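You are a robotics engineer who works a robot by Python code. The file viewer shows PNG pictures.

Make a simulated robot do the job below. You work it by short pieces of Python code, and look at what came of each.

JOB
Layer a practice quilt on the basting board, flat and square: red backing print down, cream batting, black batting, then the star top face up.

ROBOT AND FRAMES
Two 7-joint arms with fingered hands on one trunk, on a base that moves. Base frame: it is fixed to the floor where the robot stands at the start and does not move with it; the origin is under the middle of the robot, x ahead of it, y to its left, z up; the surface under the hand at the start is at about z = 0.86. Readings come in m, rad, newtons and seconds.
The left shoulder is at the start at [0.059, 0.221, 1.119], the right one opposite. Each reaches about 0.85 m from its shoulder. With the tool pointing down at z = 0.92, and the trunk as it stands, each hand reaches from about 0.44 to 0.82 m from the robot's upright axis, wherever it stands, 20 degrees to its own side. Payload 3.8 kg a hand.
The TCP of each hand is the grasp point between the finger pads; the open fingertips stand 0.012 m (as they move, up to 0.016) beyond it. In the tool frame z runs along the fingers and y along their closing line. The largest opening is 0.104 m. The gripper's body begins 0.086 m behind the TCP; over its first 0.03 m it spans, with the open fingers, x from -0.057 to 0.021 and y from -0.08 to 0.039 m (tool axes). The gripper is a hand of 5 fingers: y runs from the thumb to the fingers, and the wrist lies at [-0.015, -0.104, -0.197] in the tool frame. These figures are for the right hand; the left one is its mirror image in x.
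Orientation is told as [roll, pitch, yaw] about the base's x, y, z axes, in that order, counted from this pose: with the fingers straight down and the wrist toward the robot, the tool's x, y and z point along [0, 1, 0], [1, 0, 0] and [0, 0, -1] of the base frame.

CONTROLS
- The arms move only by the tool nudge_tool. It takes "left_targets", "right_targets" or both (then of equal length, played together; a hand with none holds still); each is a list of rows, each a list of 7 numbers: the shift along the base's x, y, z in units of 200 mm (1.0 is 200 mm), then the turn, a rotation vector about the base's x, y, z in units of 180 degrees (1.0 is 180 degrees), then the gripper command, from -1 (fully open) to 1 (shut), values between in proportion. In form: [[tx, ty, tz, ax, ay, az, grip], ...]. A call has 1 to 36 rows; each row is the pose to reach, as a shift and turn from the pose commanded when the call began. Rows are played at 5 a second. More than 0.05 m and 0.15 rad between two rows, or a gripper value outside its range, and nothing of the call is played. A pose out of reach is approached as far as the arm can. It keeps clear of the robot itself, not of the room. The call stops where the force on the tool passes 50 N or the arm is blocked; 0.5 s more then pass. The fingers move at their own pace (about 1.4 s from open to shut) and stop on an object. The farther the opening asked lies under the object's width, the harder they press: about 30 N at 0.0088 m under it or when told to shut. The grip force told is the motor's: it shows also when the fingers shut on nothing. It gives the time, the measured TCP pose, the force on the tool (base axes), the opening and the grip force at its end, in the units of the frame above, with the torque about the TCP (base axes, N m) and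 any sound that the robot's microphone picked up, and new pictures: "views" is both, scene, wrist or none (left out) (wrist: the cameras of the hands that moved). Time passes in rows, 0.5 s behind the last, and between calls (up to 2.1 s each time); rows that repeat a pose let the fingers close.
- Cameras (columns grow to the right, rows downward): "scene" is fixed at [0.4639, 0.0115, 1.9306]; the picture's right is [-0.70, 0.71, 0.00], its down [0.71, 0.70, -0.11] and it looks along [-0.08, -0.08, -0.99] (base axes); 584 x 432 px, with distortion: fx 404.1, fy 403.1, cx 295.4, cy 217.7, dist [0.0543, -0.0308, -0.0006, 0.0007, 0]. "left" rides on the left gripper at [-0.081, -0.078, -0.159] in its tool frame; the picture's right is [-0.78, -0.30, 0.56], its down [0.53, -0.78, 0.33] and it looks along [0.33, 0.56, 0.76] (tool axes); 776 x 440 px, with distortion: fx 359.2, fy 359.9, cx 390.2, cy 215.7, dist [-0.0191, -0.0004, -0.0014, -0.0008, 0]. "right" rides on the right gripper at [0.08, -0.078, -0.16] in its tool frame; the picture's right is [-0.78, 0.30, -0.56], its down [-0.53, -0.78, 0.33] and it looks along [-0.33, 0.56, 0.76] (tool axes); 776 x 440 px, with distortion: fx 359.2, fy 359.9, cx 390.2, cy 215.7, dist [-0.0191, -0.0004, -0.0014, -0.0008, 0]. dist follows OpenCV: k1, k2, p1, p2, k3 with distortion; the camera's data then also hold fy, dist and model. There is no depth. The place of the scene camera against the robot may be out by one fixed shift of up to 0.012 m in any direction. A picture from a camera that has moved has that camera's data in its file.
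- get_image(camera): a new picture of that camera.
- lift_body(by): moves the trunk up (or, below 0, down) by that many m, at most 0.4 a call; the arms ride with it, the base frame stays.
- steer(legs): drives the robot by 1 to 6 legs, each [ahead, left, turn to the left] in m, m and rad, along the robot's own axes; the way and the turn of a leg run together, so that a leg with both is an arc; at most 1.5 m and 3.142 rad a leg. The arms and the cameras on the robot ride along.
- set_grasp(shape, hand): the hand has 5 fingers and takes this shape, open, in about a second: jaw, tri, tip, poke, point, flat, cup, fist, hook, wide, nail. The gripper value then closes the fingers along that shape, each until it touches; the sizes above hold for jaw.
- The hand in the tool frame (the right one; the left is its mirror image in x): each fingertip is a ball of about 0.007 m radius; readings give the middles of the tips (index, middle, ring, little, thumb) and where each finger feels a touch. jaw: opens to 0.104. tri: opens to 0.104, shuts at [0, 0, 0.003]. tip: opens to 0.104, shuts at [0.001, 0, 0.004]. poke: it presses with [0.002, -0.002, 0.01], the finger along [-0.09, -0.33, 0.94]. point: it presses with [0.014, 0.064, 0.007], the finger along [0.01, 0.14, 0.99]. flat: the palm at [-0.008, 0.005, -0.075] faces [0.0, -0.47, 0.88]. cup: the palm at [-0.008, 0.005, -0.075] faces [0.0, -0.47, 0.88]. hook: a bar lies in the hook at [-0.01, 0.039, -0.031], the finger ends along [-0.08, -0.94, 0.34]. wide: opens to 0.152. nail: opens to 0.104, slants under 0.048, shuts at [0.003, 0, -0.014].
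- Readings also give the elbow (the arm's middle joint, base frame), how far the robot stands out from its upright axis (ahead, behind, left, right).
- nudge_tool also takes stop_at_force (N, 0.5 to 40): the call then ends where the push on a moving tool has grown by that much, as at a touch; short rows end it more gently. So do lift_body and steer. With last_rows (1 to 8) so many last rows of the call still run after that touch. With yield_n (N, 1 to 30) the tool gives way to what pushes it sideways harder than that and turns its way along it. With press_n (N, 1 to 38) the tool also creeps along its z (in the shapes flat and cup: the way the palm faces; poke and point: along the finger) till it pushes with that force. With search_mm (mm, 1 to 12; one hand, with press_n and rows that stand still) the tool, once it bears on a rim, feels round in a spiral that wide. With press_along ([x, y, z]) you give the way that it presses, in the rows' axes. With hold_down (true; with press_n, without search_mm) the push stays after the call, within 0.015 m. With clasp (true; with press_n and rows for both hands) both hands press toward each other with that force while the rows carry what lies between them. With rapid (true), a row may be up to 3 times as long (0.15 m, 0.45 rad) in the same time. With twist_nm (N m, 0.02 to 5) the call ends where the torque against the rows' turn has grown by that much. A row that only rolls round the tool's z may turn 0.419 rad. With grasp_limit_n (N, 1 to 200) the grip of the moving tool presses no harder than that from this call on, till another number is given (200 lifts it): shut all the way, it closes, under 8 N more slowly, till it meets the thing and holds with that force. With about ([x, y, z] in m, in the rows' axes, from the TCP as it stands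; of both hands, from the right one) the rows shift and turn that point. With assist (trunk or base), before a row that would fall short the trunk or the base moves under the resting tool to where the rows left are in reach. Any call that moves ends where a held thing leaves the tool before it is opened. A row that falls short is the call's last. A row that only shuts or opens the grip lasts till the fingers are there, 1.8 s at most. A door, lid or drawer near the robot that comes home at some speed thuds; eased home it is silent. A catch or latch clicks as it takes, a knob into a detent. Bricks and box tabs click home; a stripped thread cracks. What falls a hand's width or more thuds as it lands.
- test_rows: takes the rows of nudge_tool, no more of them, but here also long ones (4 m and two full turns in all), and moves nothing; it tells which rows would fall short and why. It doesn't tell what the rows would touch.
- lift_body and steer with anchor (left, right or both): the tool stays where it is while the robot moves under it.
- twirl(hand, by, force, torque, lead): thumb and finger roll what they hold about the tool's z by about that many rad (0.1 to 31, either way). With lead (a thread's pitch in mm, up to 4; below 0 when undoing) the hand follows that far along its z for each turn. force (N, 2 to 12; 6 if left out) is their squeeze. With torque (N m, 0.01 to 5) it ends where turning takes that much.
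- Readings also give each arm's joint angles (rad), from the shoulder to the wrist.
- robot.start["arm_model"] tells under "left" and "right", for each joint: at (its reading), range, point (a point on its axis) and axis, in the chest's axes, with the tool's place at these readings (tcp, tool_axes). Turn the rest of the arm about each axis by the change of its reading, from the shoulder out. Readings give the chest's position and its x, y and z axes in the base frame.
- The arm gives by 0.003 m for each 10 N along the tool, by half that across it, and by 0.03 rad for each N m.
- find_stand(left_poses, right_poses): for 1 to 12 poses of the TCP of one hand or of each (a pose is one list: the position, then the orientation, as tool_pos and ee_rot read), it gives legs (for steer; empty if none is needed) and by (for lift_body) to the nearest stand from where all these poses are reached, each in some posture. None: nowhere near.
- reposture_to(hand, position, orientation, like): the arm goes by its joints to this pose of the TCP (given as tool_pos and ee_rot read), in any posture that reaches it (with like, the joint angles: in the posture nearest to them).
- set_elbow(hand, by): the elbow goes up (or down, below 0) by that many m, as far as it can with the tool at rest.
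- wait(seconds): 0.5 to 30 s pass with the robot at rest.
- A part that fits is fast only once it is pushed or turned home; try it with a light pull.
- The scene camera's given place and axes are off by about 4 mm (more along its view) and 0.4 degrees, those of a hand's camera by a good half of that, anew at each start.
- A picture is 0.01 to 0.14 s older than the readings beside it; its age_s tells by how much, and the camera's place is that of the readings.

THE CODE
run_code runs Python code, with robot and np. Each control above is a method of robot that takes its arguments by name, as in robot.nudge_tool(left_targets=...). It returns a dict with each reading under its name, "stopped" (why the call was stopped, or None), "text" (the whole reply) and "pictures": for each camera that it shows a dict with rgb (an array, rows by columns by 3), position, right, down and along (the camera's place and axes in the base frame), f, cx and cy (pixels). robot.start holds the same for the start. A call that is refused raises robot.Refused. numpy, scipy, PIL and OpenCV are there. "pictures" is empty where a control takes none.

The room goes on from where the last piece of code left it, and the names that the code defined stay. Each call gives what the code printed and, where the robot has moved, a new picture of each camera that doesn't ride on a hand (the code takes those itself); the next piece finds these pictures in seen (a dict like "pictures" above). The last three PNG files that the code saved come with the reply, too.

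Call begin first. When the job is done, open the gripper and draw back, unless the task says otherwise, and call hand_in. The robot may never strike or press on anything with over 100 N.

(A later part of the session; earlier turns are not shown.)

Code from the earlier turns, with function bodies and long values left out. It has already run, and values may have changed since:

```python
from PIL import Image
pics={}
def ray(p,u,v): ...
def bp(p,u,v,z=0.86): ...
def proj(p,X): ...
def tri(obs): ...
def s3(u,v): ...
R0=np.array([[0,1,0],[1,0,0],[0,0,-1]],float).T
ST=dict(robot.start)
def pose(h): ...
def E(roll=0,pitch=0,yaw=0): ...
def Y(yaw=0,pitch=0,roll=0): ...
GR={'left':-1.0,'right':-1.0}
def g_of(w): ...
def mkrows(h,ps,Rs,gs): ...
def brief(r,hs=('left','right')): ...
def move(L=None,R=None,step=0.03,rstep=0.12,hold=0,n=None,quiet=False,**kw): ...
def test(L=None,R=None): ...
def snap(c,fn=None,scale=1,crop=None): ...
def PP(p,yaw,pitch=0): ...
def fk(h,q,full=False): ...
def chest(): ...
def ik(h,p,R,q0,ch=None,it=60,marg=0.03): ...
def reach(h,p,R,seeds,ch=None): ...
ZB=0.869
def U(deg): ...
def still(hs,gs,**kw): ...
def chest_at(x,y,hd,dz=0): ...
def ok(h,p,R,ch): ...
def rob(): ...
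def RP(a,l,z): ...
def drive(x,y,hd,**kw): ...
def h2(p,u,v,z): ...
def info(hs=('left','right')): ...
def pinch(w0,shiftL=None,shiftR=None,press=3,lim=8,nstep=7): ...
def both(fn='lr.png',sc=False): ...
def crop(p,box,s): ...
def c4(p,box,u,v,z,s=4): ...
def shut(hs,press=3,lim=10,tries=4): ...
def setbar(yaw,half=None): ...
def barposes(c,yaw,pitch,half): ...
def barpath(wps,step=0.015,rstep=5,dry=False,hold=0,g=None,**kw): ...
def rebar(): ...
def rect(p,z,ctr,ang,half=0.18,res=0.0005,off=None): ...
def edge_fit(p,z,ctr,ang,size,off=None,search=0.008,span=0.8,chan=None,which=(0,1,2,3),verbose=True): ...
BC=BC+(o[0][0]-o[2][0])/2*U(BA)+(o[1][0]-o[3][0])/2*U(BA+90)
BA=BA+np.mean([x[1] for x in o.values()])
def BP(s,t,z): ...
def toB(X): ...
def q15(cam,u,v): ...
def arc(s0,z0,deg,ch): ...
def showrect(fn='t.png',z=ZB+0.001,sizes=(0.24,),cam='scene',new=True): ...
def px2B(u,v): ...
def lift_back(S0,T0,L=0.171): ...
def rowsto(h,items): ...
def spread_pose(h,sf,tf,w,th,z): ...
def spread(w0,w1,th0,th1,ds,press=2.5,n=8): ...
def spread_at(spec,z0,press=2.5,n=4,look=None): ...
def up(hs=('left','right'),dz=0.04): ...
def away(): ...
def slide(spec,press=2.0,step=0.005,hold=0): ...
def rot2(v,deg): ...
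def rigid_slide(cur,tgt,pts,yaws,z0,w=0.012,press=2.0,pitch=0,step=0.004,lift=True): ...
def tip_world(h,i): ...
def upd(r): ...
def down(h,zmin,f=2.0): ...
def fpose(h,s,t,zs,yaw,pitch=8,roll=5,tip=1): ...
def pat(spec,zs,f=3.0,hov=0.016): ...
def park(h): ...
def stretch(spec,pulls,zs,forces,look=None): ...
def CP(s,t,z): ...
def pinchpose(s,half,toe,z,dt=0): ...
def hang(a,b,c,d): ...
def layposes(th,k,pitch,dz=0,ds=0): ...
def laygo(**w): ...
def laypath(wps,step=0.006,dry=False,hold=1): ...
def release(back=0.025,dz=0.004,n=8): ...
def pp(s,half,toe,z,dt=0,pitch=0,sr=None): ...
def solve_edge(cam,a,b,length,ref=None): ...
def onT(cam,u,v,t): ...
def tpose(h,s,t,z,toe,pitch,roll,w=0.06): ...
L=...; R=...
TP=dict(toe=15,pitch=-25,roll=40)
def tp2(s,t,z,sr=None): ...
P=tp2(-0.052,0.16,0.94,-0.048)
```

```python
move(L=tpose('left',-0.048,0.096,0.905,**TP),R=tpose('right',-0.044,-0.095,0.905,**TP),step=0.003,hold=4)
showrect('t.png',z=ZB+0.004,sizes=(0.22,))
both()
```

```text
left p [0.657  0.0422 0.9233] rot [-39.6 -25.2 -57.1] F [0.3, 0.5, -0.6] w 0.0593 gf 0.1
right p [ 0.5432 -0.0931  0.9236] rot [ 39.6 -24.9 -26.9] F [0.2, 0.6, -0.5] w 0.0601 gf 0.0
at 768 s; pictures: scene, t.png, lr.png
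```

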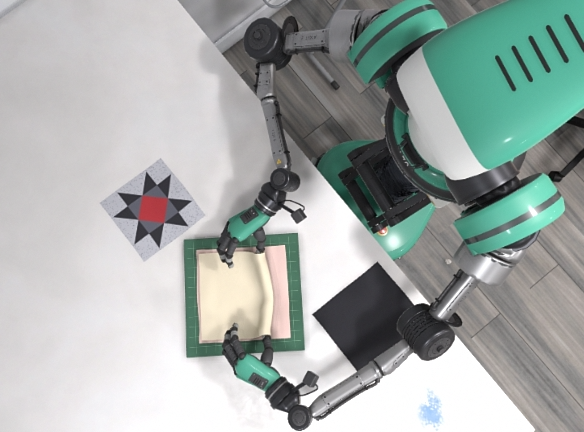

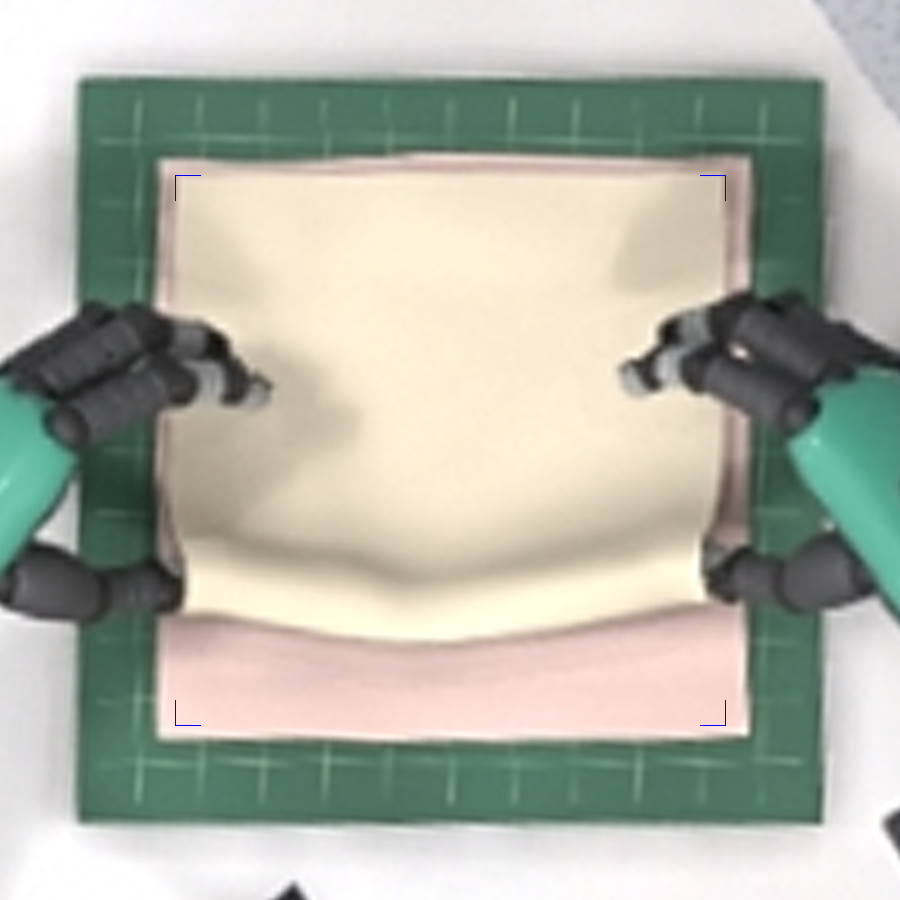

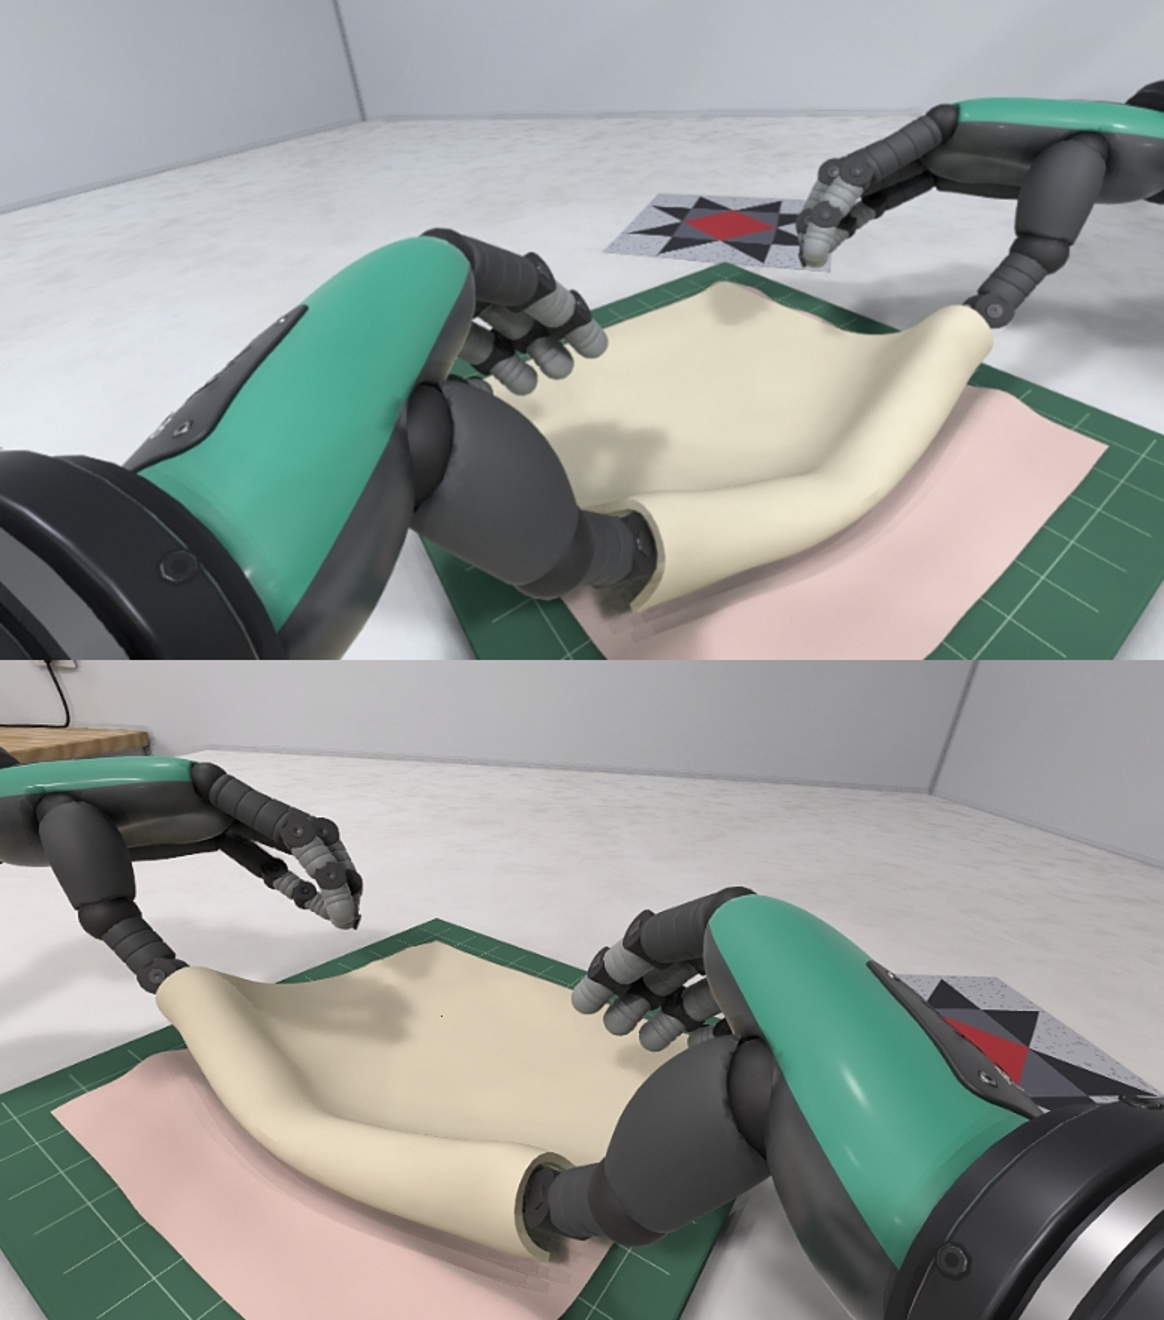

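```python
move(L=tpose('left',-0.073,0.096,0.900,**TP),R=tpose('right',-0.071,-0.095,0.900,**TP),step=0.003,hold=2)
showrect('t.png',z=ZB+0.004,sizes=(0.22,))
both()
```

```text
left p [0.6388 0.0573 0.9169] rot [-40.2 -25.3 -57. ] F [0.4, -0.5, -0.2] w 0.0593 gf 0.1
right p [ 0.5226 -0.0746  0.9173] rot [ 39.8 -24.9 -26.6] F [0.1, 0.5, 0.5] w 0.0601 gf 0.1
at 771 s; pictures: scene, t.png, lr.png
```

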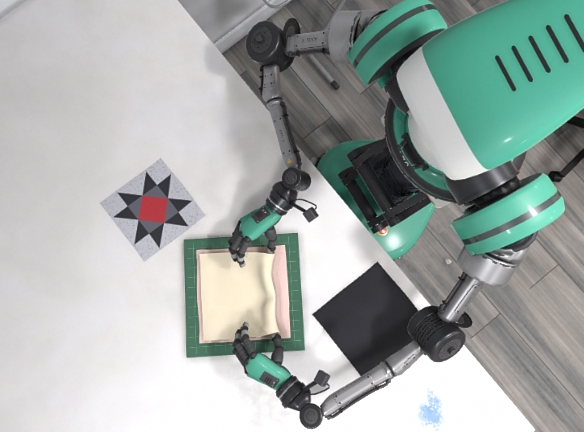

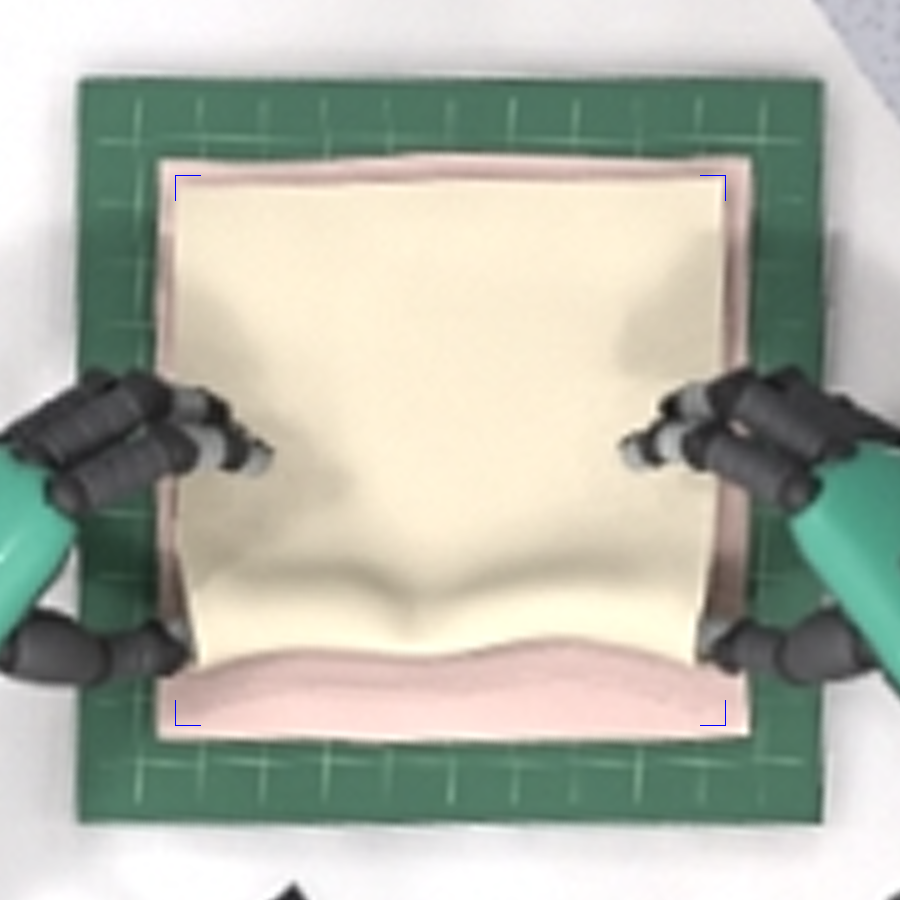

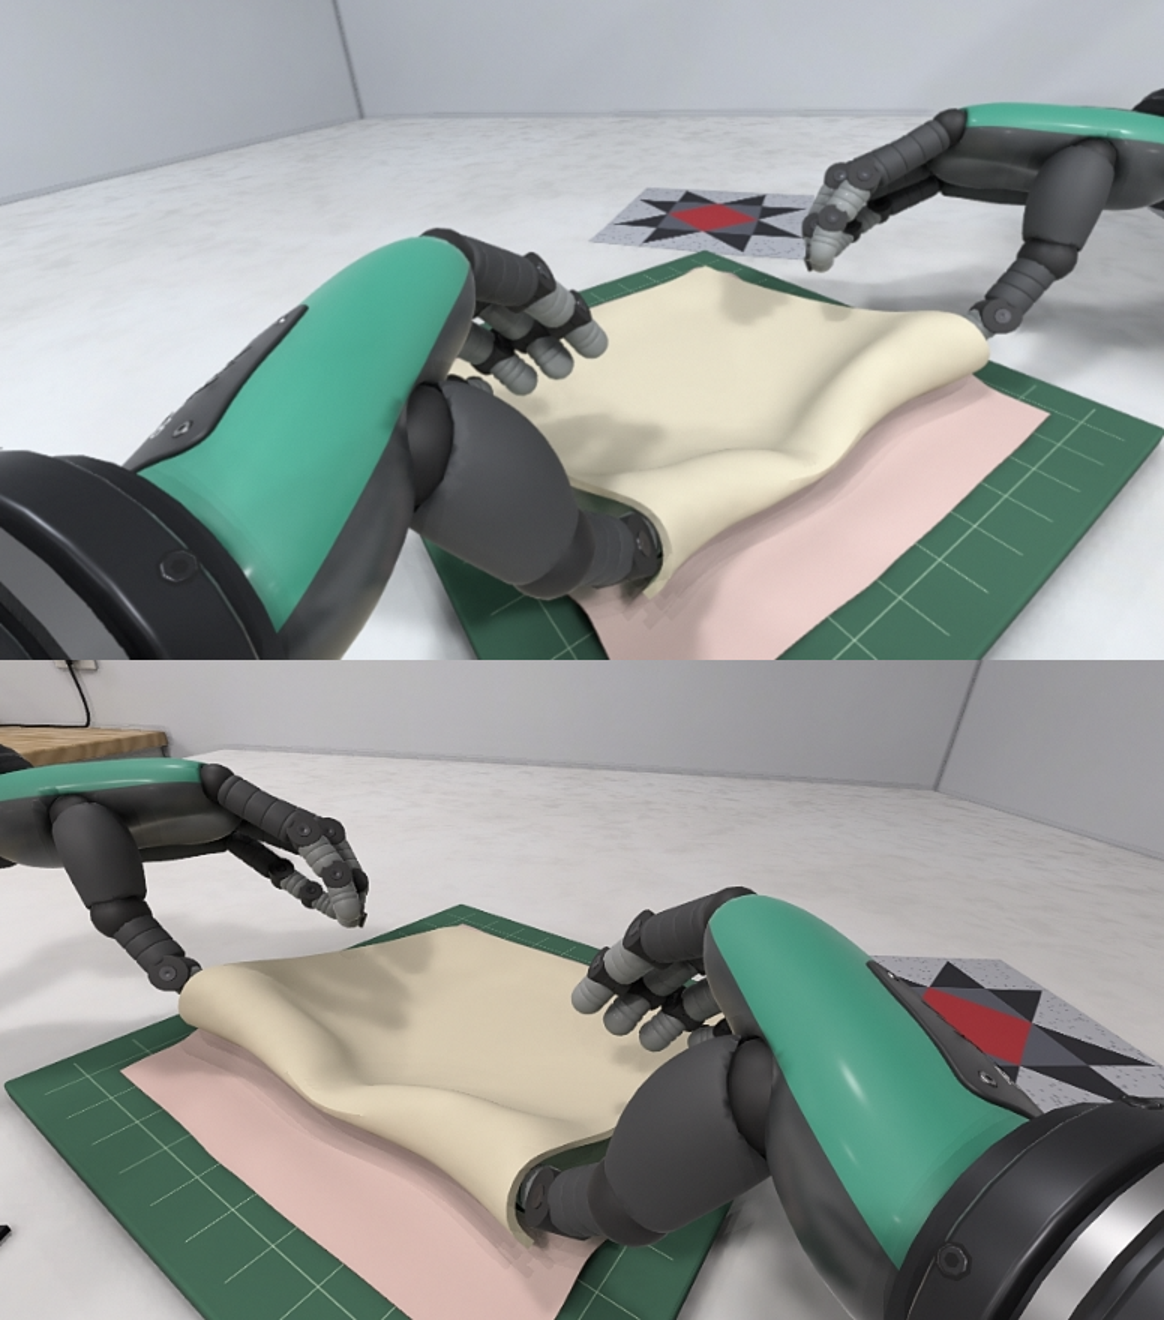

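```python
move(L=tpose('left',-0.062,0.091,0.902,w=0,**TP)+(1.0,),R=tpose('right',-0.060,-0.089,0.902,w=0,**TP)+(1.0,),n=4,hold=5,grasp_limit_n=8)
info()
showrect('t.png',z=ZB+0.004,sizes=(0.22,))
both()
```

```text
left p [0.6291 0.0698 0.9083] rot [-39.9 -24.6 -57. ] F [0.5, 0.3, 0.6] w 0.0 gf 0.0
right p [ 0.509  -0.0679  0.9067] rot [ 39.8 -24.9 -26.6] F [-0.6, -0.5, -0.6] w 0.0 gf 0.1
left w 0.0 gf 0.0 idx [-0.0068, 0.0032, 0.0039] mid [0.0111, 0.0033, 0.0044] th [0.0004, -0.0131, 0.0037] elb [0.3405, 0.3542, 0.9905]
right w 0.0 gf 0.1 idx [0.0059, 0.0046, 0.0046] mid [-0.0113, 0.0058, 0.0039] th [0.0005, -0.012, 0.0028] elb [0.1339, -0.399, 0.9961]
at 774 s; pictures: scene, t.png, lr.png
```

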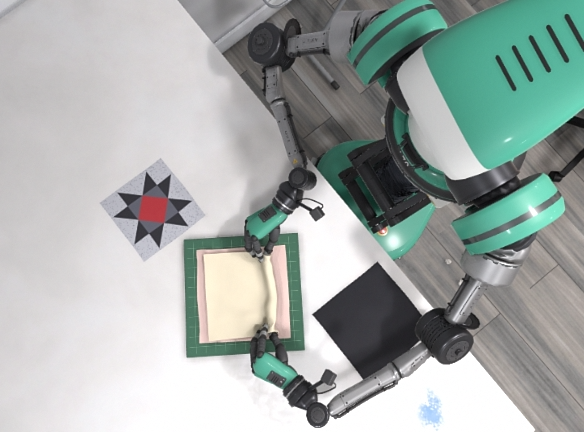

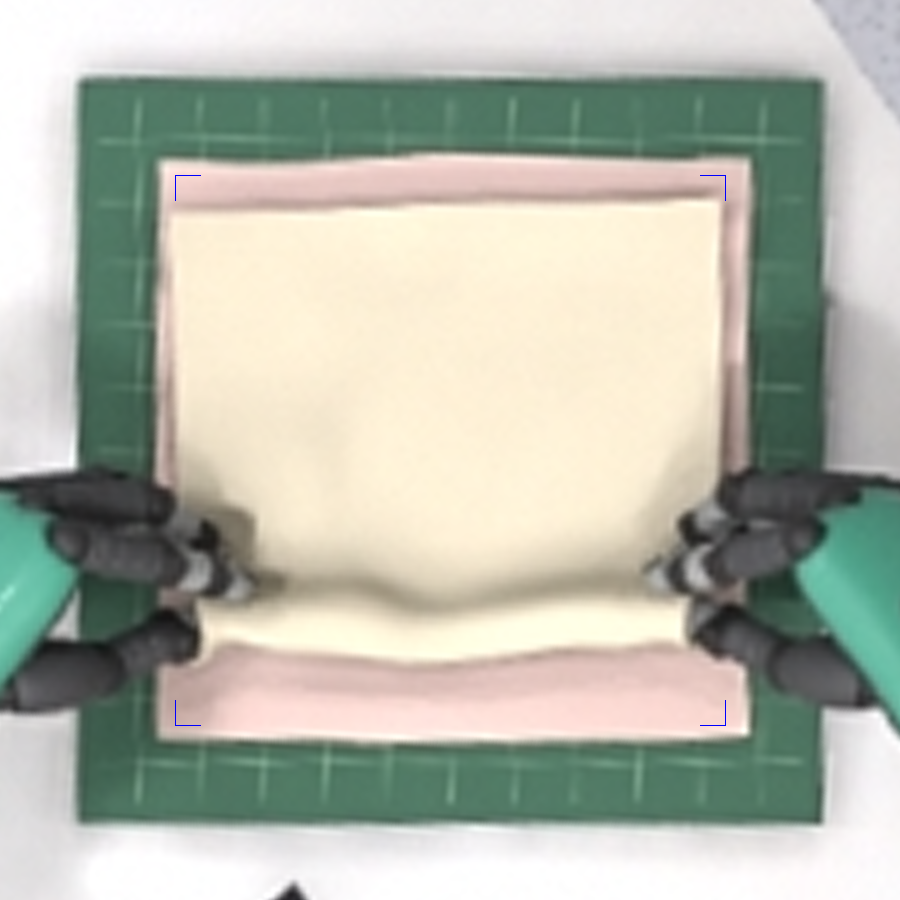

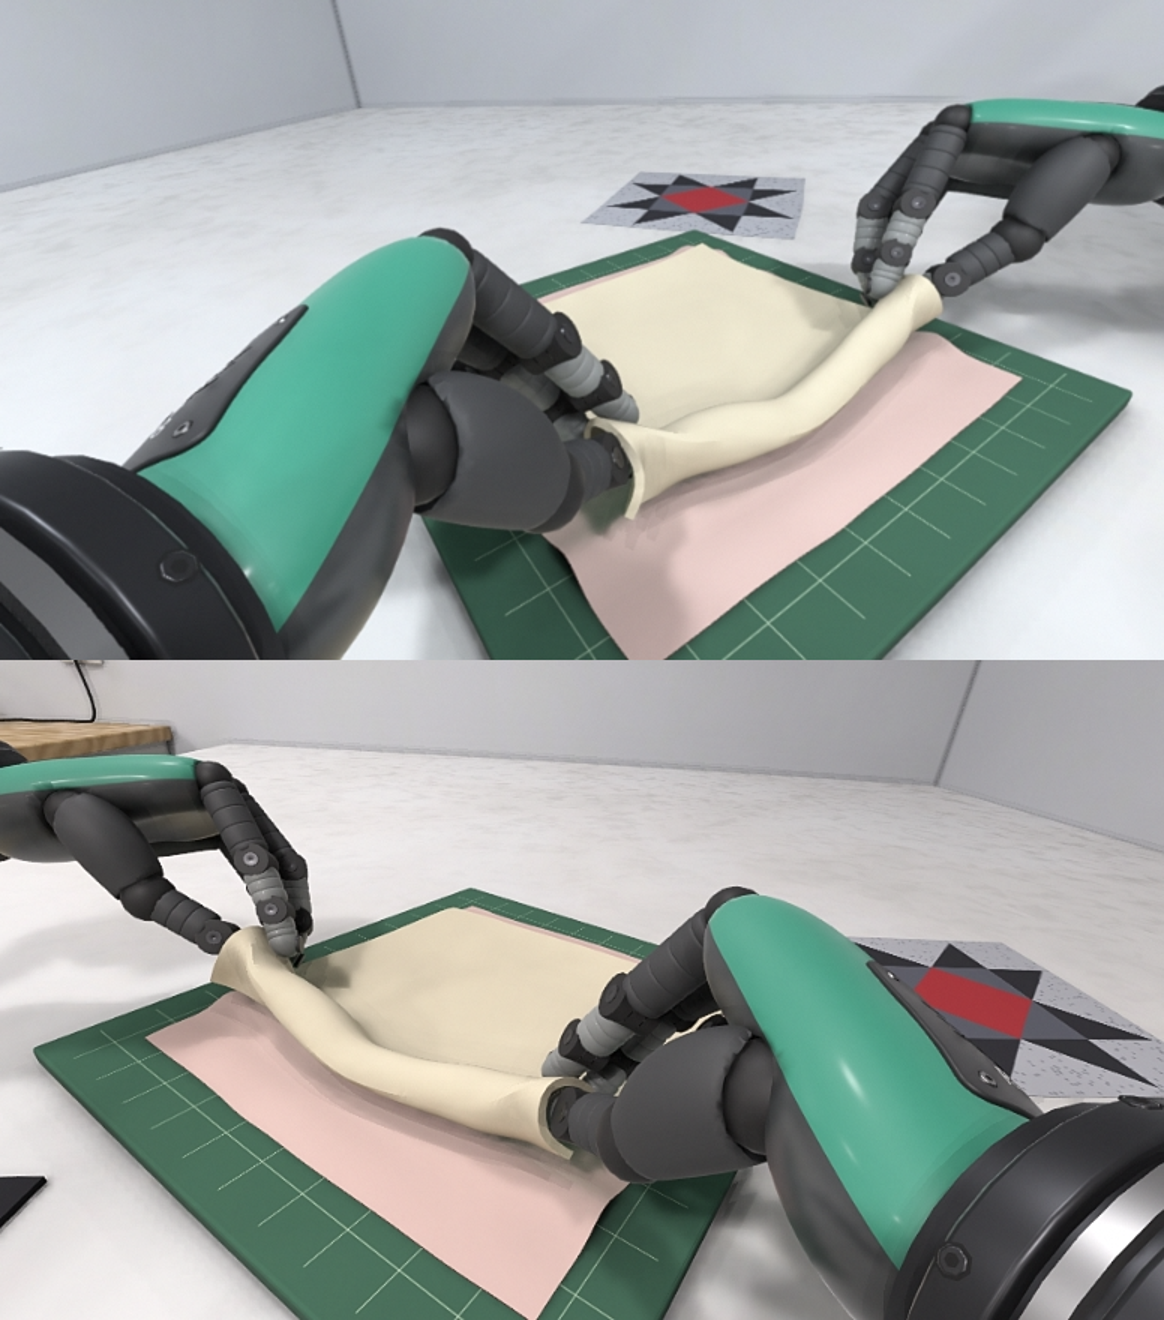

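```python
still(('left','right'),[1.0]*4)
move(L=tpose('left',-0.035,0.099,0.945,w=0,**TP),R=tpose('right',-0.033,-0.097,0.945,w=0,**TP),step=0.004,hold=4)
info()
showrect('t.png',z=ZB+0.004,sizes=(0.22,))
both()
```

```text
left p [0.6291 0.0698 0.9083] rot [-39.9 -24.6 -57. ] F [0.0, 1.5, -0.3] w 0.0 gf 8.0
right p [ 0.509  -0.0679  0.9067] rot [ 39.8 -24.9 -26.6] F [-1.1, -0.4, 0.6] w 0.0 gf 7.9
   tips [-0.0069, 0.0039, 0.0045] [-0.0002, -0.0104, 0.0039] touch None meanF [-0.06, 0.28, -0.22]
   tips [0.0062, 0.0042, 0.0038] [0.0, -0.0103, 0.0037] touch None meanF [0.13, 0.07, -0.08]
left p [0.6535 0.0584 0.9508] rot [-39.8 -24.9 -56.7] F [0.0, -0.1, 0.4] w 0.0 gf 7.9
right p [ 0.5255 -0.0885  0.9514] rot [ 40.5 -25.  -26.9] F [-0.7, 0.3, -0.1] w 0.0 gf 7.8
left w 0.0 gf 7.9 idx [-0.0069, 0.0039, 0.0045] mid [0.0105, 0.0003, 0.0057] th [-0.0002, -0.0104, 0.0039] elb [0.363, 0.3312, 1.0138]
right w 0.0 gf 7.8 idx [0.0062, 0.0042, 0.0038] mid [-0.0106, 0.0025, 0.0049] th [0.0, -0.0103, 0.0037] elb [0.1348, -0.413, 1.0189]
at 780 s; pictures: scene, t.png, lr.png
```

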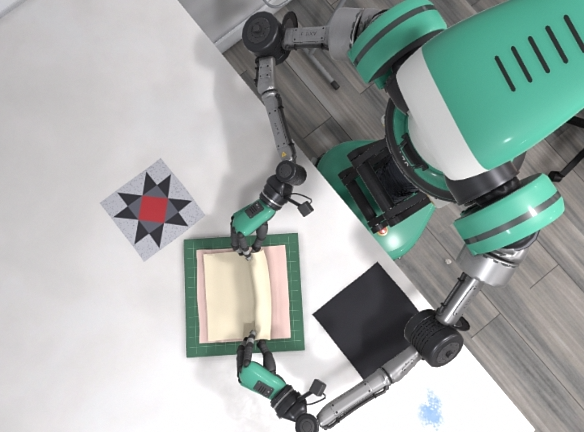

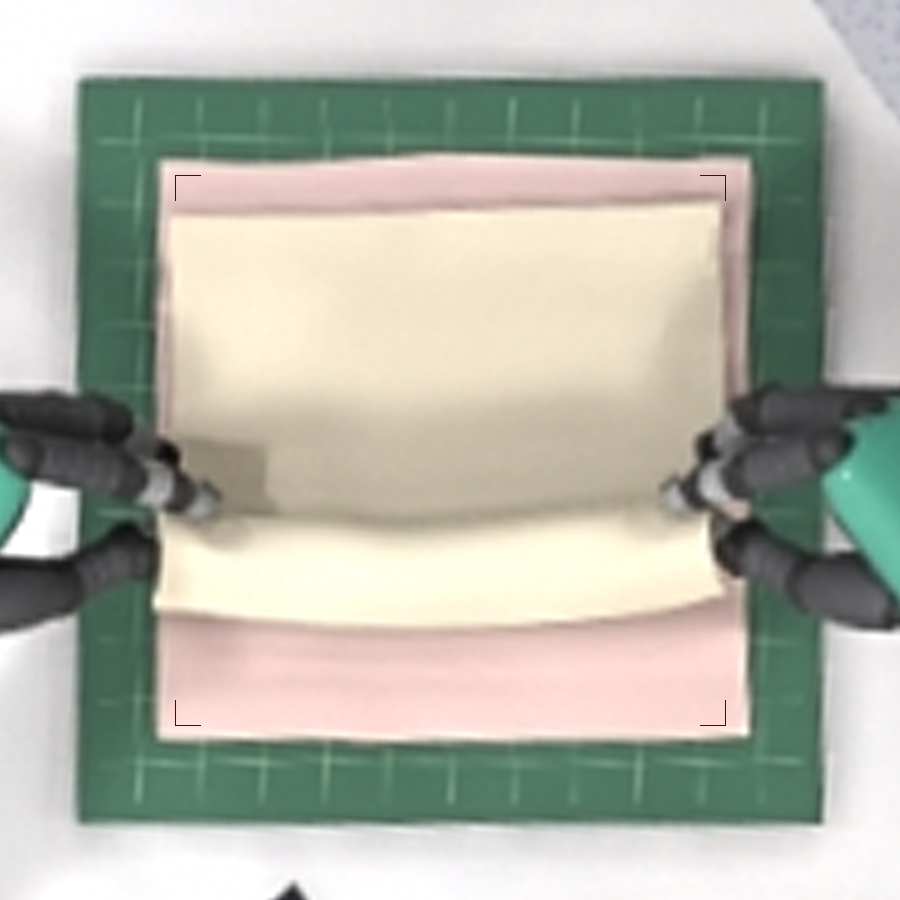

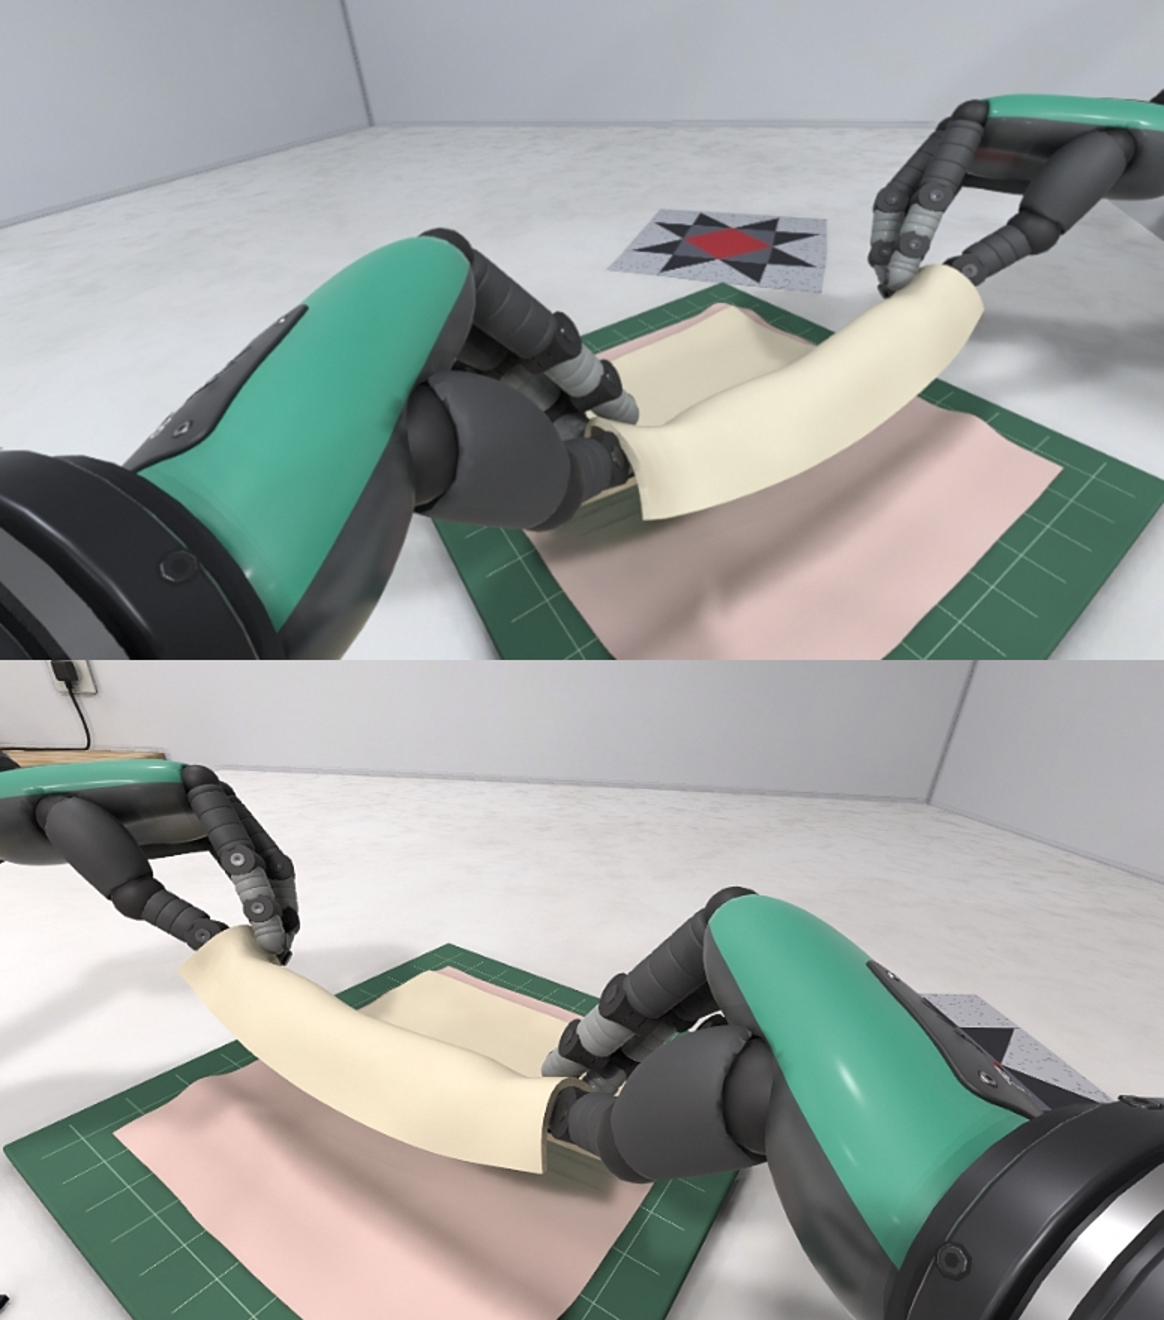

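```python
for st in [(0.001,0.048,-15),(-0.008,-0.03,-15),(-0.016,-0.10,-15),(-0.016,-0.10,-18),(-0.022,-0.15,-12)]:
    ch=chest_at(*st,0.014); out=[]
    for (s,z,pit,rol) in [(0.12,1.04,-25,40),(0.12,1.04,-35,35),(-0.06,0.895,-25,40),(-0.11,0.895,-25,40)]:
        eL,qL=ok('left',*tpose('left',s,0.099,z,15,pit,rol,w=0),ch);eR,qR=ok('right',*tpose('right',s,-0.097,z,15,pit,rol,w=0),ch)
        out.append((round(eL,4),round(qL[3],2),round(eR,4),round(qR[3],2),round(qR[5],2)))
    print(st,out)
test(tpose('left',0.12,0.099,1.04,15,-25,40,w=0),tpose('right',0.12,-0.097,1.04,15,-25,40,w=0));
test(tpose('left',0.12,0.099,1.04,15,-35,30,w=0),tpose('right',0.12,-0.097,1.04,15,-35,30,w=0));
print(ST['left_joint angles'],ST['right_joint angles'],[ (j['range']) for j in robot.start['arm_model']['left']['joints']] if 'joints' in robot.start['arm_model']['left'] else robot.start['arm_model']['left'].keys())
```

```text
(0.001, 0.048, -15) [(np.float64(0.0627), np.float64(0.11), np.float64(0.0001), np.float64(1.77), np.float64(-0.86)), (np.float64(0.0421), np.float64(0.13), np.float64(0.0), np.float64(1.83), np.float64(-0.85)), (np.float64(0.0001), np.float64(1.04), np.float64(0.0), np.float64(2.18), np.float64(-0.97)), (np.float64(0.0), np.float64(1.26), np.float64(0.0), np.float64(2.28), np.float64(-1.08))]
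(-0.008, -0.03, -15) [(np.float64(0.0654), np.float64(0.11), np.float64(0.0), np.float64(1.75), np.float64(-0.97)), (np.float64(0.0442), np.float64(0.41), np.float64(0.0), np.float64(1.8), np.float64(-0.97)), (np.float64(0.0), np.float64(0.88), np.float64(0.0), np.float64(2.07), np.float64(-1.1)), (np.float64(0.0), np.float64(1.1), np.float64(0.0001), np.float64(2.14), np.float64(-1.22))]
(-0.016, -0.1, -15) [(np.float64(0.0657), np.float64(0.18), np.float64(0.0001), np.float64(1.68), np.float64(-1.04)), (np.float64(0.0552), np.float64(0.41), np.float64(0.0), np.float64(1.71), np.float64(-1.05)), (np.float64(0.0001), np.float64(0.58), np.float64(0.0001), np.float64(1.92), np.float64(-1.19)), (np.float64(0.0), np.float64(0.86), np.float64(0.0), np.float64(1.96), np.float64(-1.31))]
(-0.016, -0.1, -18) [(np.float64(0.0652), np.float64(0.41), np.float64(0.0001), np.float64(1.62), np.float64(-1.01)), (np.float64(0.0471), np.float64(0.41), np.float64(0.0), np.float64(1.66), np.float64(-1.02)), (np.float64(0.0001), np.float64(0.69), np.float64(0.0001), np.float64(1.88), np.float64(-1.16)), (np.float64(0.0), np.float64(0.92), np.float64(0.0), np.float64(1.92), np.float64(-1.28))]
(-0.022, -0.15, -12) [(np.float64(0.0808), np.float64(0.18), np.float64(0.0002), np.float64(1.65), np.float64(-1.1)), (np.float64(0.0757), np.float64(0.41), np.float64(0.0), np.float64(1.67), np.float64(-1.12)), (np.float64(0.0205), np.float64(0.11), np.float64(0.0002), np.float64(1.82), np.float64(-1.26)), (np.float64(0.0001), np.float64(0.37), np.float64(0.0), np.float64(1.84), np.float64(-1.37))]
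left hand would fall short: row 1 (row 1: the arm is stretched; short by 0.113 m and 0.0 rad; no clear posture reaches the last pose from here; it does with the base 0.1 m ahead and 0.0 to the left and the trunk moved by -0.15; with assist the robot looks for a place from which the rows are in reach)
left fingertips at the last pose, as now bent (base frame): [[0.764, -0.053, 1.048], [0.777, -0.048, 1.036], [0.79, -0.041, 1.028], [0.809, -0.032, 1.029], [0.763, -0.041, 1.038]]
right fingertips at the last pose, as now bent (base frame): [[0.644, -0.188, 1.047], [0.642, -0.201, 1.036], [0.635, -0.216, 1.029], [0.628, -0.232, 1.029], [0.633, -0.187, 1.038]]
left hand would fall short: row 1 (row 1: the arm is stretched; short by 0.079 m and 0.122 rad; the last pose is in reach with the trunk moved by -0.15 m; with assist the robot looks for a place from which the rows are in reach)
left fingertips at the last pose, as now bent (base frame): [[0.763, -0.052, 1.049], [0.778, -0.047, 1.039], [0.792, -0.039, 1.034], [0.809, -0.028, 1.038], [0.763, -0.041, 1.038]]
right fingertips at the last pose, as now bent (base frame): [[0.644, -0.187, 1.048], [0.641, -0.202, 1.04], [0.634, -0.217, 1.035], [0.624, -0.233, 1.038], [0.633, -0.187, 1.038]]
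[1.145, 0.586, -0.585, 0.908, 2.023, -1.333, -0.695] [1.189, 0.798, -1.33, 2.161, 0.016, -0.998, 1.941] dict_keys(['at', 'range', 'point', 'axis', 'slides', 'tcp', 'tool_axes'])
at 780 s; pictures: scene
```

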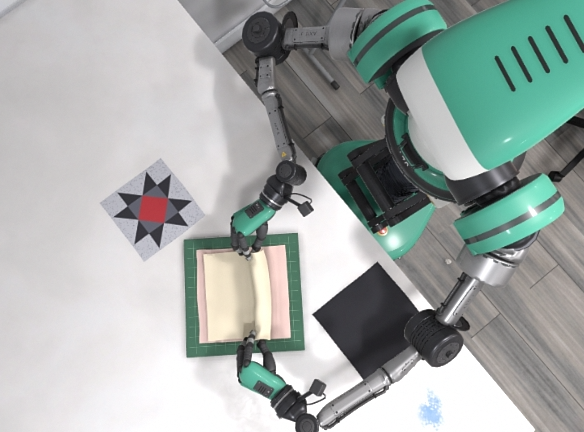

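```python
print(robot.start['arm_model']['left']['range'])
SG=dict(S0=0.0965,T0=0.001,L=0.165,dL=0.0,half=0.098,Z0=ZB+0.003)
def sposes(th,k,toe,pitch,roll=40,dz=0,ds=0):
    out=[]
    for h,sg in(('left',1),('right',-1)):
        ch=SG['L']*k+sg*SG['dL']/2
        s=SG['S0']+ds-ch*np.sin(np.radians(th)); z=SG['Z0']+dz+ch*np.cos(np.radians(th))
        R=Y(BA-sg*toe)*Y(0,pitch)*Y(0,0,-sg*roll)
        off=R.as_matrix()@R0@np.array([0,-0.003,0.004])
        out.append((BP(s,SG['T0']+sg*SG['half'],z)-off,R))
    return out
def gpath(fn,state,wps,step=0.006,dry=False,hold=1,rstep=0.07):
    cur=dict(state);seq=[]
    for w in wps:
        nx=dict(cur);nx.update(w);A=fn(**cur);B=fn(**nx)
        n=max(1,int(np.ceil(max(np.linalg.norm(A[i][0]-B[i][0]) for i in(0,1))/step)),int(np.ceil(max((A[i][1]*B[i][1].inv()).magnitude() for i in(0,1))/rstep)))
        for i in range(1,n+1): seq.append({k:cur[k]+(nx[k]-cur[k])*i/n for k in cur})
        cur=nx
    seq+=[seq[-1]]*hold; assert len(seq)<=36,len(seq)
    P=[fn(**s) for s in seq]
    a_={h+'_targets':mkrows(h,[p[i][0] for p in P],[p[i][1] for p in P],[GR[h]]*len(P)) for i,h in enumerate(('left','right'))}
    if dry: print(robot.test_rows(**a_)['text'].split('\nleft fingertips')[0]); return
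    r=upd(robot.nudge_tool(**a_)); brief(r); state.update(cur); print(state,[toB(pose(h)[0]) for h in('left','right')],ST['left_elbow'],ST['right_elbow'])
for h in('left','right'):
    p,R=pose(h); print(toB(p+R.as_matrix()@R0@np.array([0,-0.003,0.004])))
SS=dict(th=58.5,k=0.892,toe=15,pitch=-25,roll=40,dz=0,ds=0)
print([toB(x[0]) for x in sposes(**SS)],[toB(pose(h)[0]) for h in('left','right')])
for toe,pit in[(-5,-42),(-10,-35),(0,-45),(-12,-42)]:
    print(toe,pit); gpath(sposes,SS,[dict(th=40,k=0.91,toe=5,pitch=-32),dict(th=15,k=0.97,toe=toe,pitch=pit),dict(th=0,k=1,dz=0.015,ds=0.03)],step=0.012,dry=True)
```

```text
[[-1.15192, 2.96706], [-0.40143, 2.56563], [-2.56563, 2.56563], [0.03491, 2.51327], [-2.86234, 2.86234], [-2.00713, 2.00713], [-3.00197, 3.00197]]
[-0.0314  0.0971  0.9468]
[-0.0289 -0.0935  0.9474]
[array([-0.027 ,  0.1011,  0.9529]), array([-0.027 , -0.0991,  0.9529])] [array([-0.0293,  0.0992,  0.9508]), array([-0.0269, -0.0957,  0.9514])]
-5 -42
every row is in reach
-10 -35
every row is in reach
0 -45
left hand would fall short: row 17, 18 (row 17: the arm is stretched; short by 0.01 m and 0.0 rad; the last pose is in reach with the trunk moved by -0.05 m; with assist the robot looks for a place from which the rows are in reach)
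-12 -42
every row is in reach
at 780 s; pictures: scene
```

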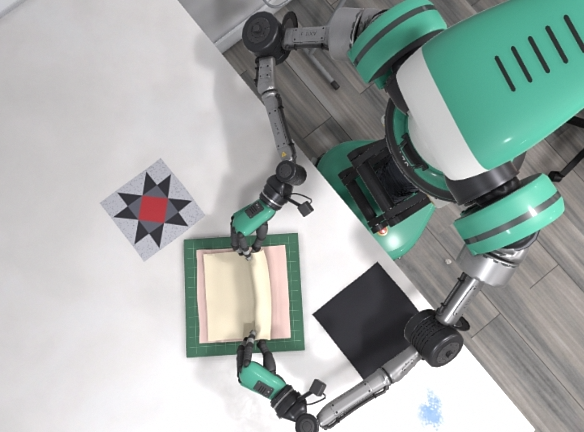

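```python
SG.update(half=0.0962,T0=0.0015,dL=-0.001); SS.update(th=59.3,k=0.892)
gpath(sposes,SS,[dict(th=40,k=0.91,toe=5,pitch=-30),dict(th=15,k=0.97,toe=-8,pitch=-38),dict(th=3,k=1,dz=0.015,ds=0.0)],step=0.007,hold=0)
SG['S0']=0.111; SS['ds']=-0.0145
gpath(sposes,SS,[dict(th=0,dz=0.02,ds=0.008)],step=0.002,hold=6)
robot.wait(seconds=2)
both()
```

```text
left p [ 0.7408 -0.0205  1.0564] rot [-40.  -38.4 -33.7] F [-0.3, -0.3, -0.5] w 0.0 gf 8.6
right p [ 0.6091 -0.1663  1.0553] rot [ 40.1 -38.1 -49.7] F [0.1, -0.6, 0.2] w 0.0 gf 7.4
{'th': 3, 'k': 1, 'toe': -8, 'pitch': -38, 'roll': 40, 'dz': 0.015, 'ds': 0.0} [array([0.0883, 0.0985, 1.0564]), array([ 0.0873, -0.098 ,  1.0553])] [0.3773, 0.3047, 1.0249] [0.192, -0.3827, 1.047]
left p [ 0.7661 -0.0389  1.0595] rot [-40.6 -37.8 -33.4] F [-0.7, 0.4, 0.4] w 0.0 gf 8.4
right p [ 0.6339 -0.1874  1.0637] rot [ 40.2 -38.  -50. ] F [0.4, 1.2, -0.7] w 0.0 gf 8.2
{'th': 0, 'k': 1, 'toe': -8, 'pitch': -38, 'roll': 40, 'dz': 0.02, 'ds': 0.008} [array([0.1195, 0.1017, 1.0595]), array([ 0.1198, -0.0972,  1.0637])] [0.3908, 0.2639, 1.0526] [0.1936, -0.3796, 1.0501]
at 792 s; pictures: scene, lr.png
```

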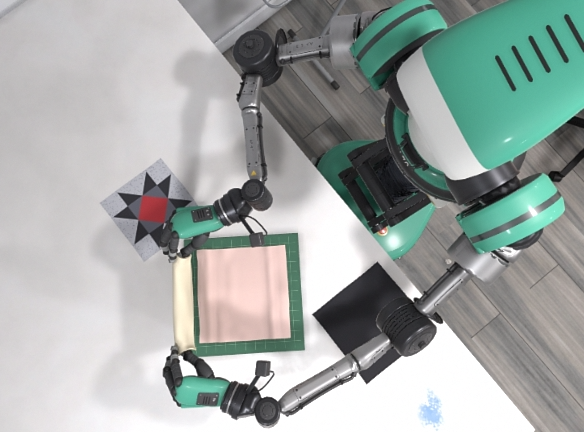

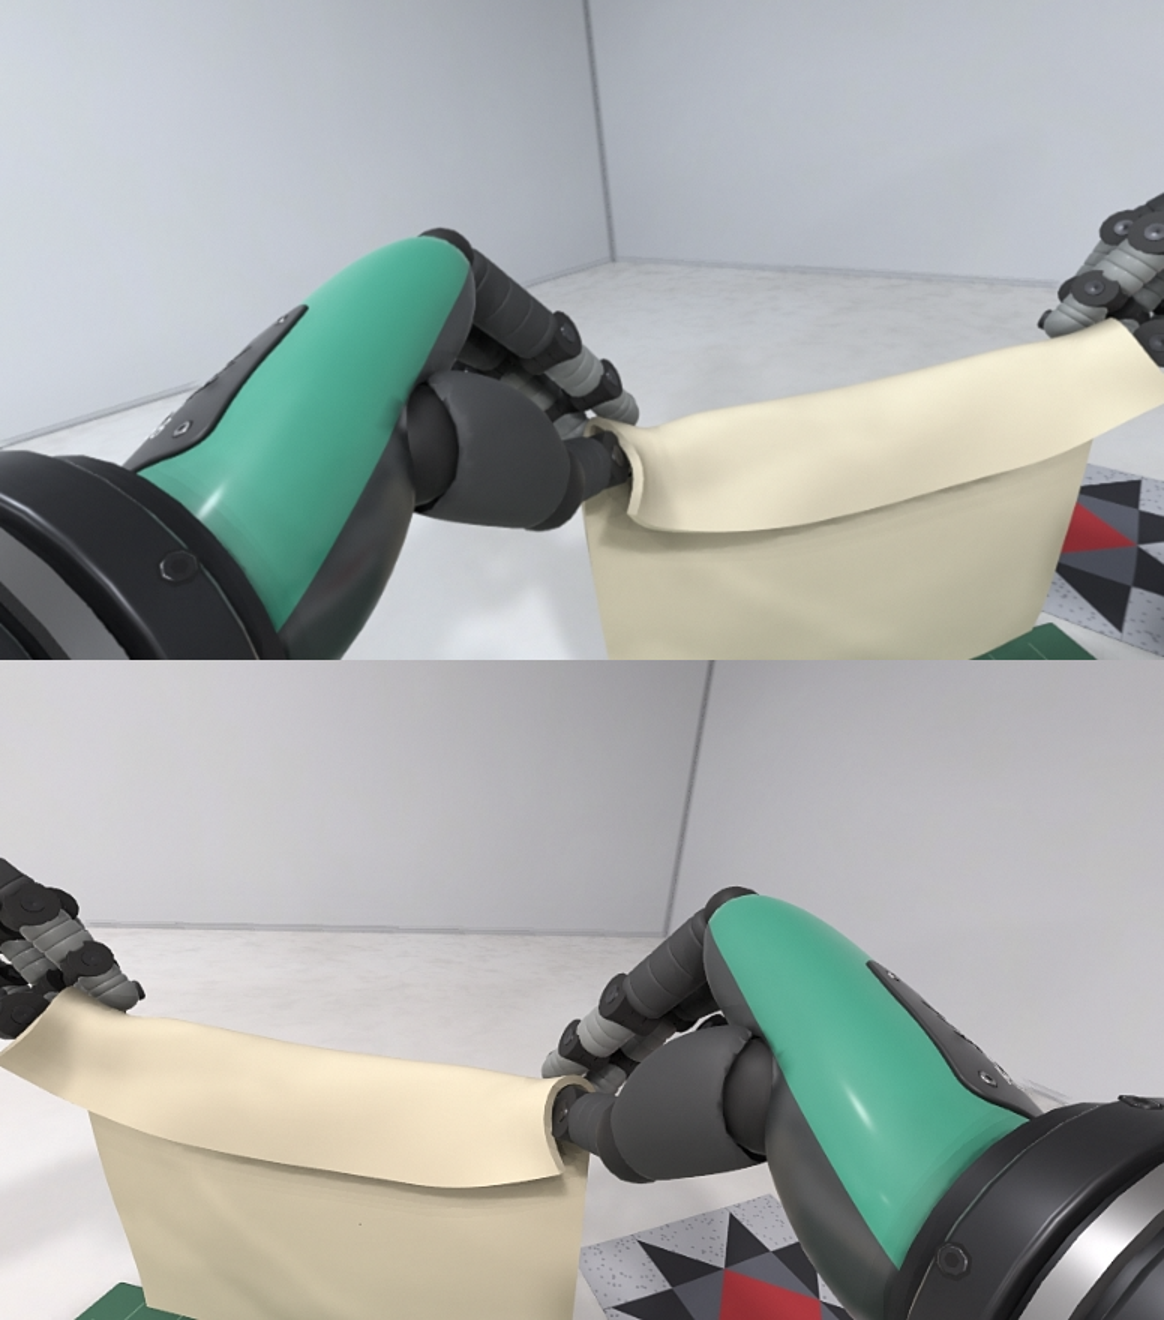

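```python
for dt in(-0.003,0,0.003): print(dt,onT('right',146,1306,0.11+dt),onT('left',1036,624,-0.11+dt))
print(toB(bp(*q15('right',121,1282),ZB)),toB(bp(*q15('left',1052,623),ZB)))
showrect('t.png',z=0.89,sizes=(0.22,))
```

```text
-0.003 [0.1281 0.107  0.8902] [ 0.1296 -0.113   0.8961]
0 [0.1306 0.11   0.8866] [ 0.1272 -0.11    0.8993]
0.003 [0.133  0.113  0.8831] [ 0.1248 -0.107   0.9026]
[0.1521 0.1508 0.869 ] [ 0.1474 -0.1465  0.869 ]
at 792 s; pictures: t.png
```

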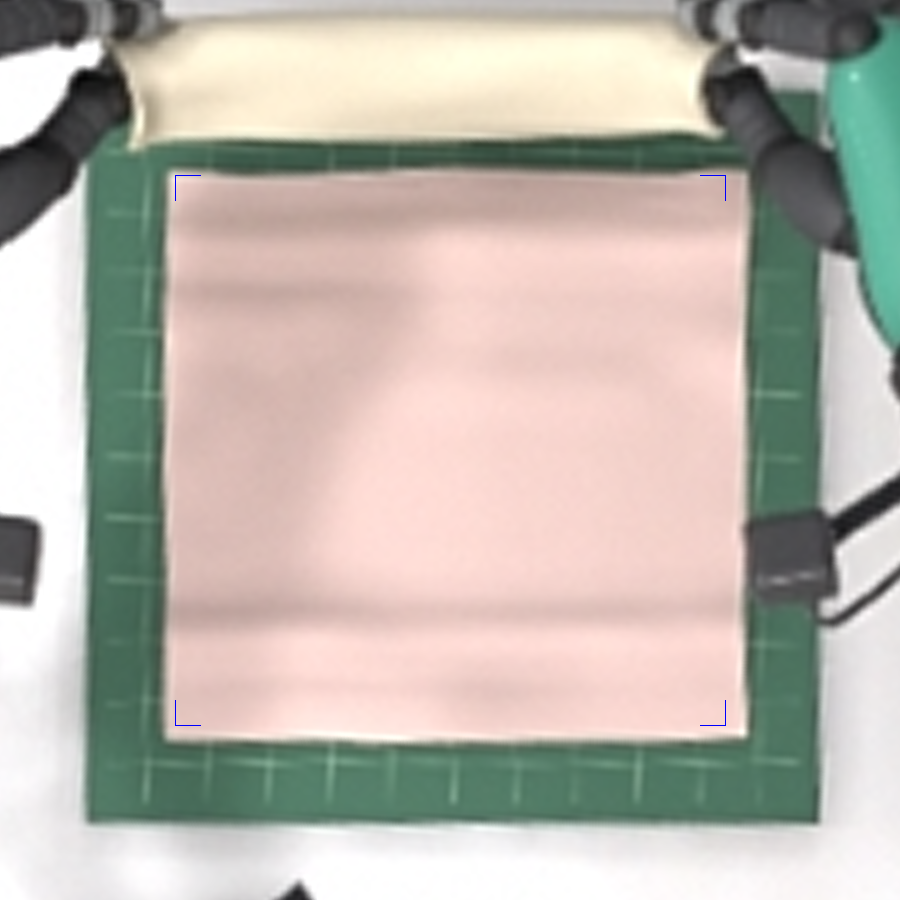

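```python
SG.update(dL=0.002,T0=0.001)
gpath(sposes,SS,[dict(dz=0.012,ds=-0.002)],step=0.002,hold=6)
robot.wait(seconds=1)
gpath(sposes,SS,[dict(dz=0.0),dict(k=0.986)],step=0.002,hold=2)
both('lr0.png')
gpath(sposes,SS,[dict(ds=0.003,th=6,k=0.984),dict(th=15,k=0.975)],step=0.003,hold=1)
both()
```

```text
left p [ 0.7564 -0.032   1.0528] rot [-40.  -38.  -33.7] F [-0.1, -0.5, 0.4] w 0.0 gf 8.1
right p [ 0.6239 -0.1806  1.051 ] rot [ 39.5 -38.  -49.6] F [-0.4, -0.5, 0.7] w 0.0 gf 8.3
{'th': 0, 'k': 1, 'toe': -8, 'pitch': -38, 'roll': 40, 'dz': 0.012, 'ds': -0.002} [array([0.1076, 0.1003, 1.0528]), array([ 0.1078, -0.0988,  1.051 ])] [0.3869, 0.2748, 1.0379] [0.1927, -0.3825, 1.0526]
left p [ 0.7574 -0.0334  1.0405] rot [-40.  -38.  -33.7] F [0.0, 0.2, -0.7] w 0.0 gf 8.0
right p [ 0.6269 -0.1813  1.0381] rot [ 40.1 -38.  -49.7] F [0.3, -0.5, -0.2] w 0.0 gf 8.1
{'th': 0, 'k': 0.986, 'toe': -8, 'pitch': -38, 'roll': 40, 'dz': 0.0, 'ds': -0.002} [array([0.1093, 0.1   , 1.0405]), array([ 0.1105, -0.0973,  1.0381])] [0.3821, 0.2733, 1.0379] [0.1888, -0.3808, 1.0408]
left p [ 0.7305 -0.0089  1.0332] rot [-39.8 -37.9 -34.1] F [0.1, 0.3, -1.1] w 0.0 gf 8.2
right p [ 0.5997 -0.156   1.0305] rot [ 40.1 -38.  -49.7] F [0.5, 0.2, 0.6] w 0.0 gf 8.1
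{'th': 15, 'k': 0.975, 'toe': -8, 'pitch': -38, 'roll': 40, 'dz': 0.0, 'ds': 0.003} [array([0.0729, 0.1003, 1.0332]), array([ 0.0734, -0.0965,  1.0305])] [0.3682, 0.3145, 1.0074] [0.1908, -0.3763, 1.038]
at 803 s; pictures: scene, lr0.png, lr.png
```

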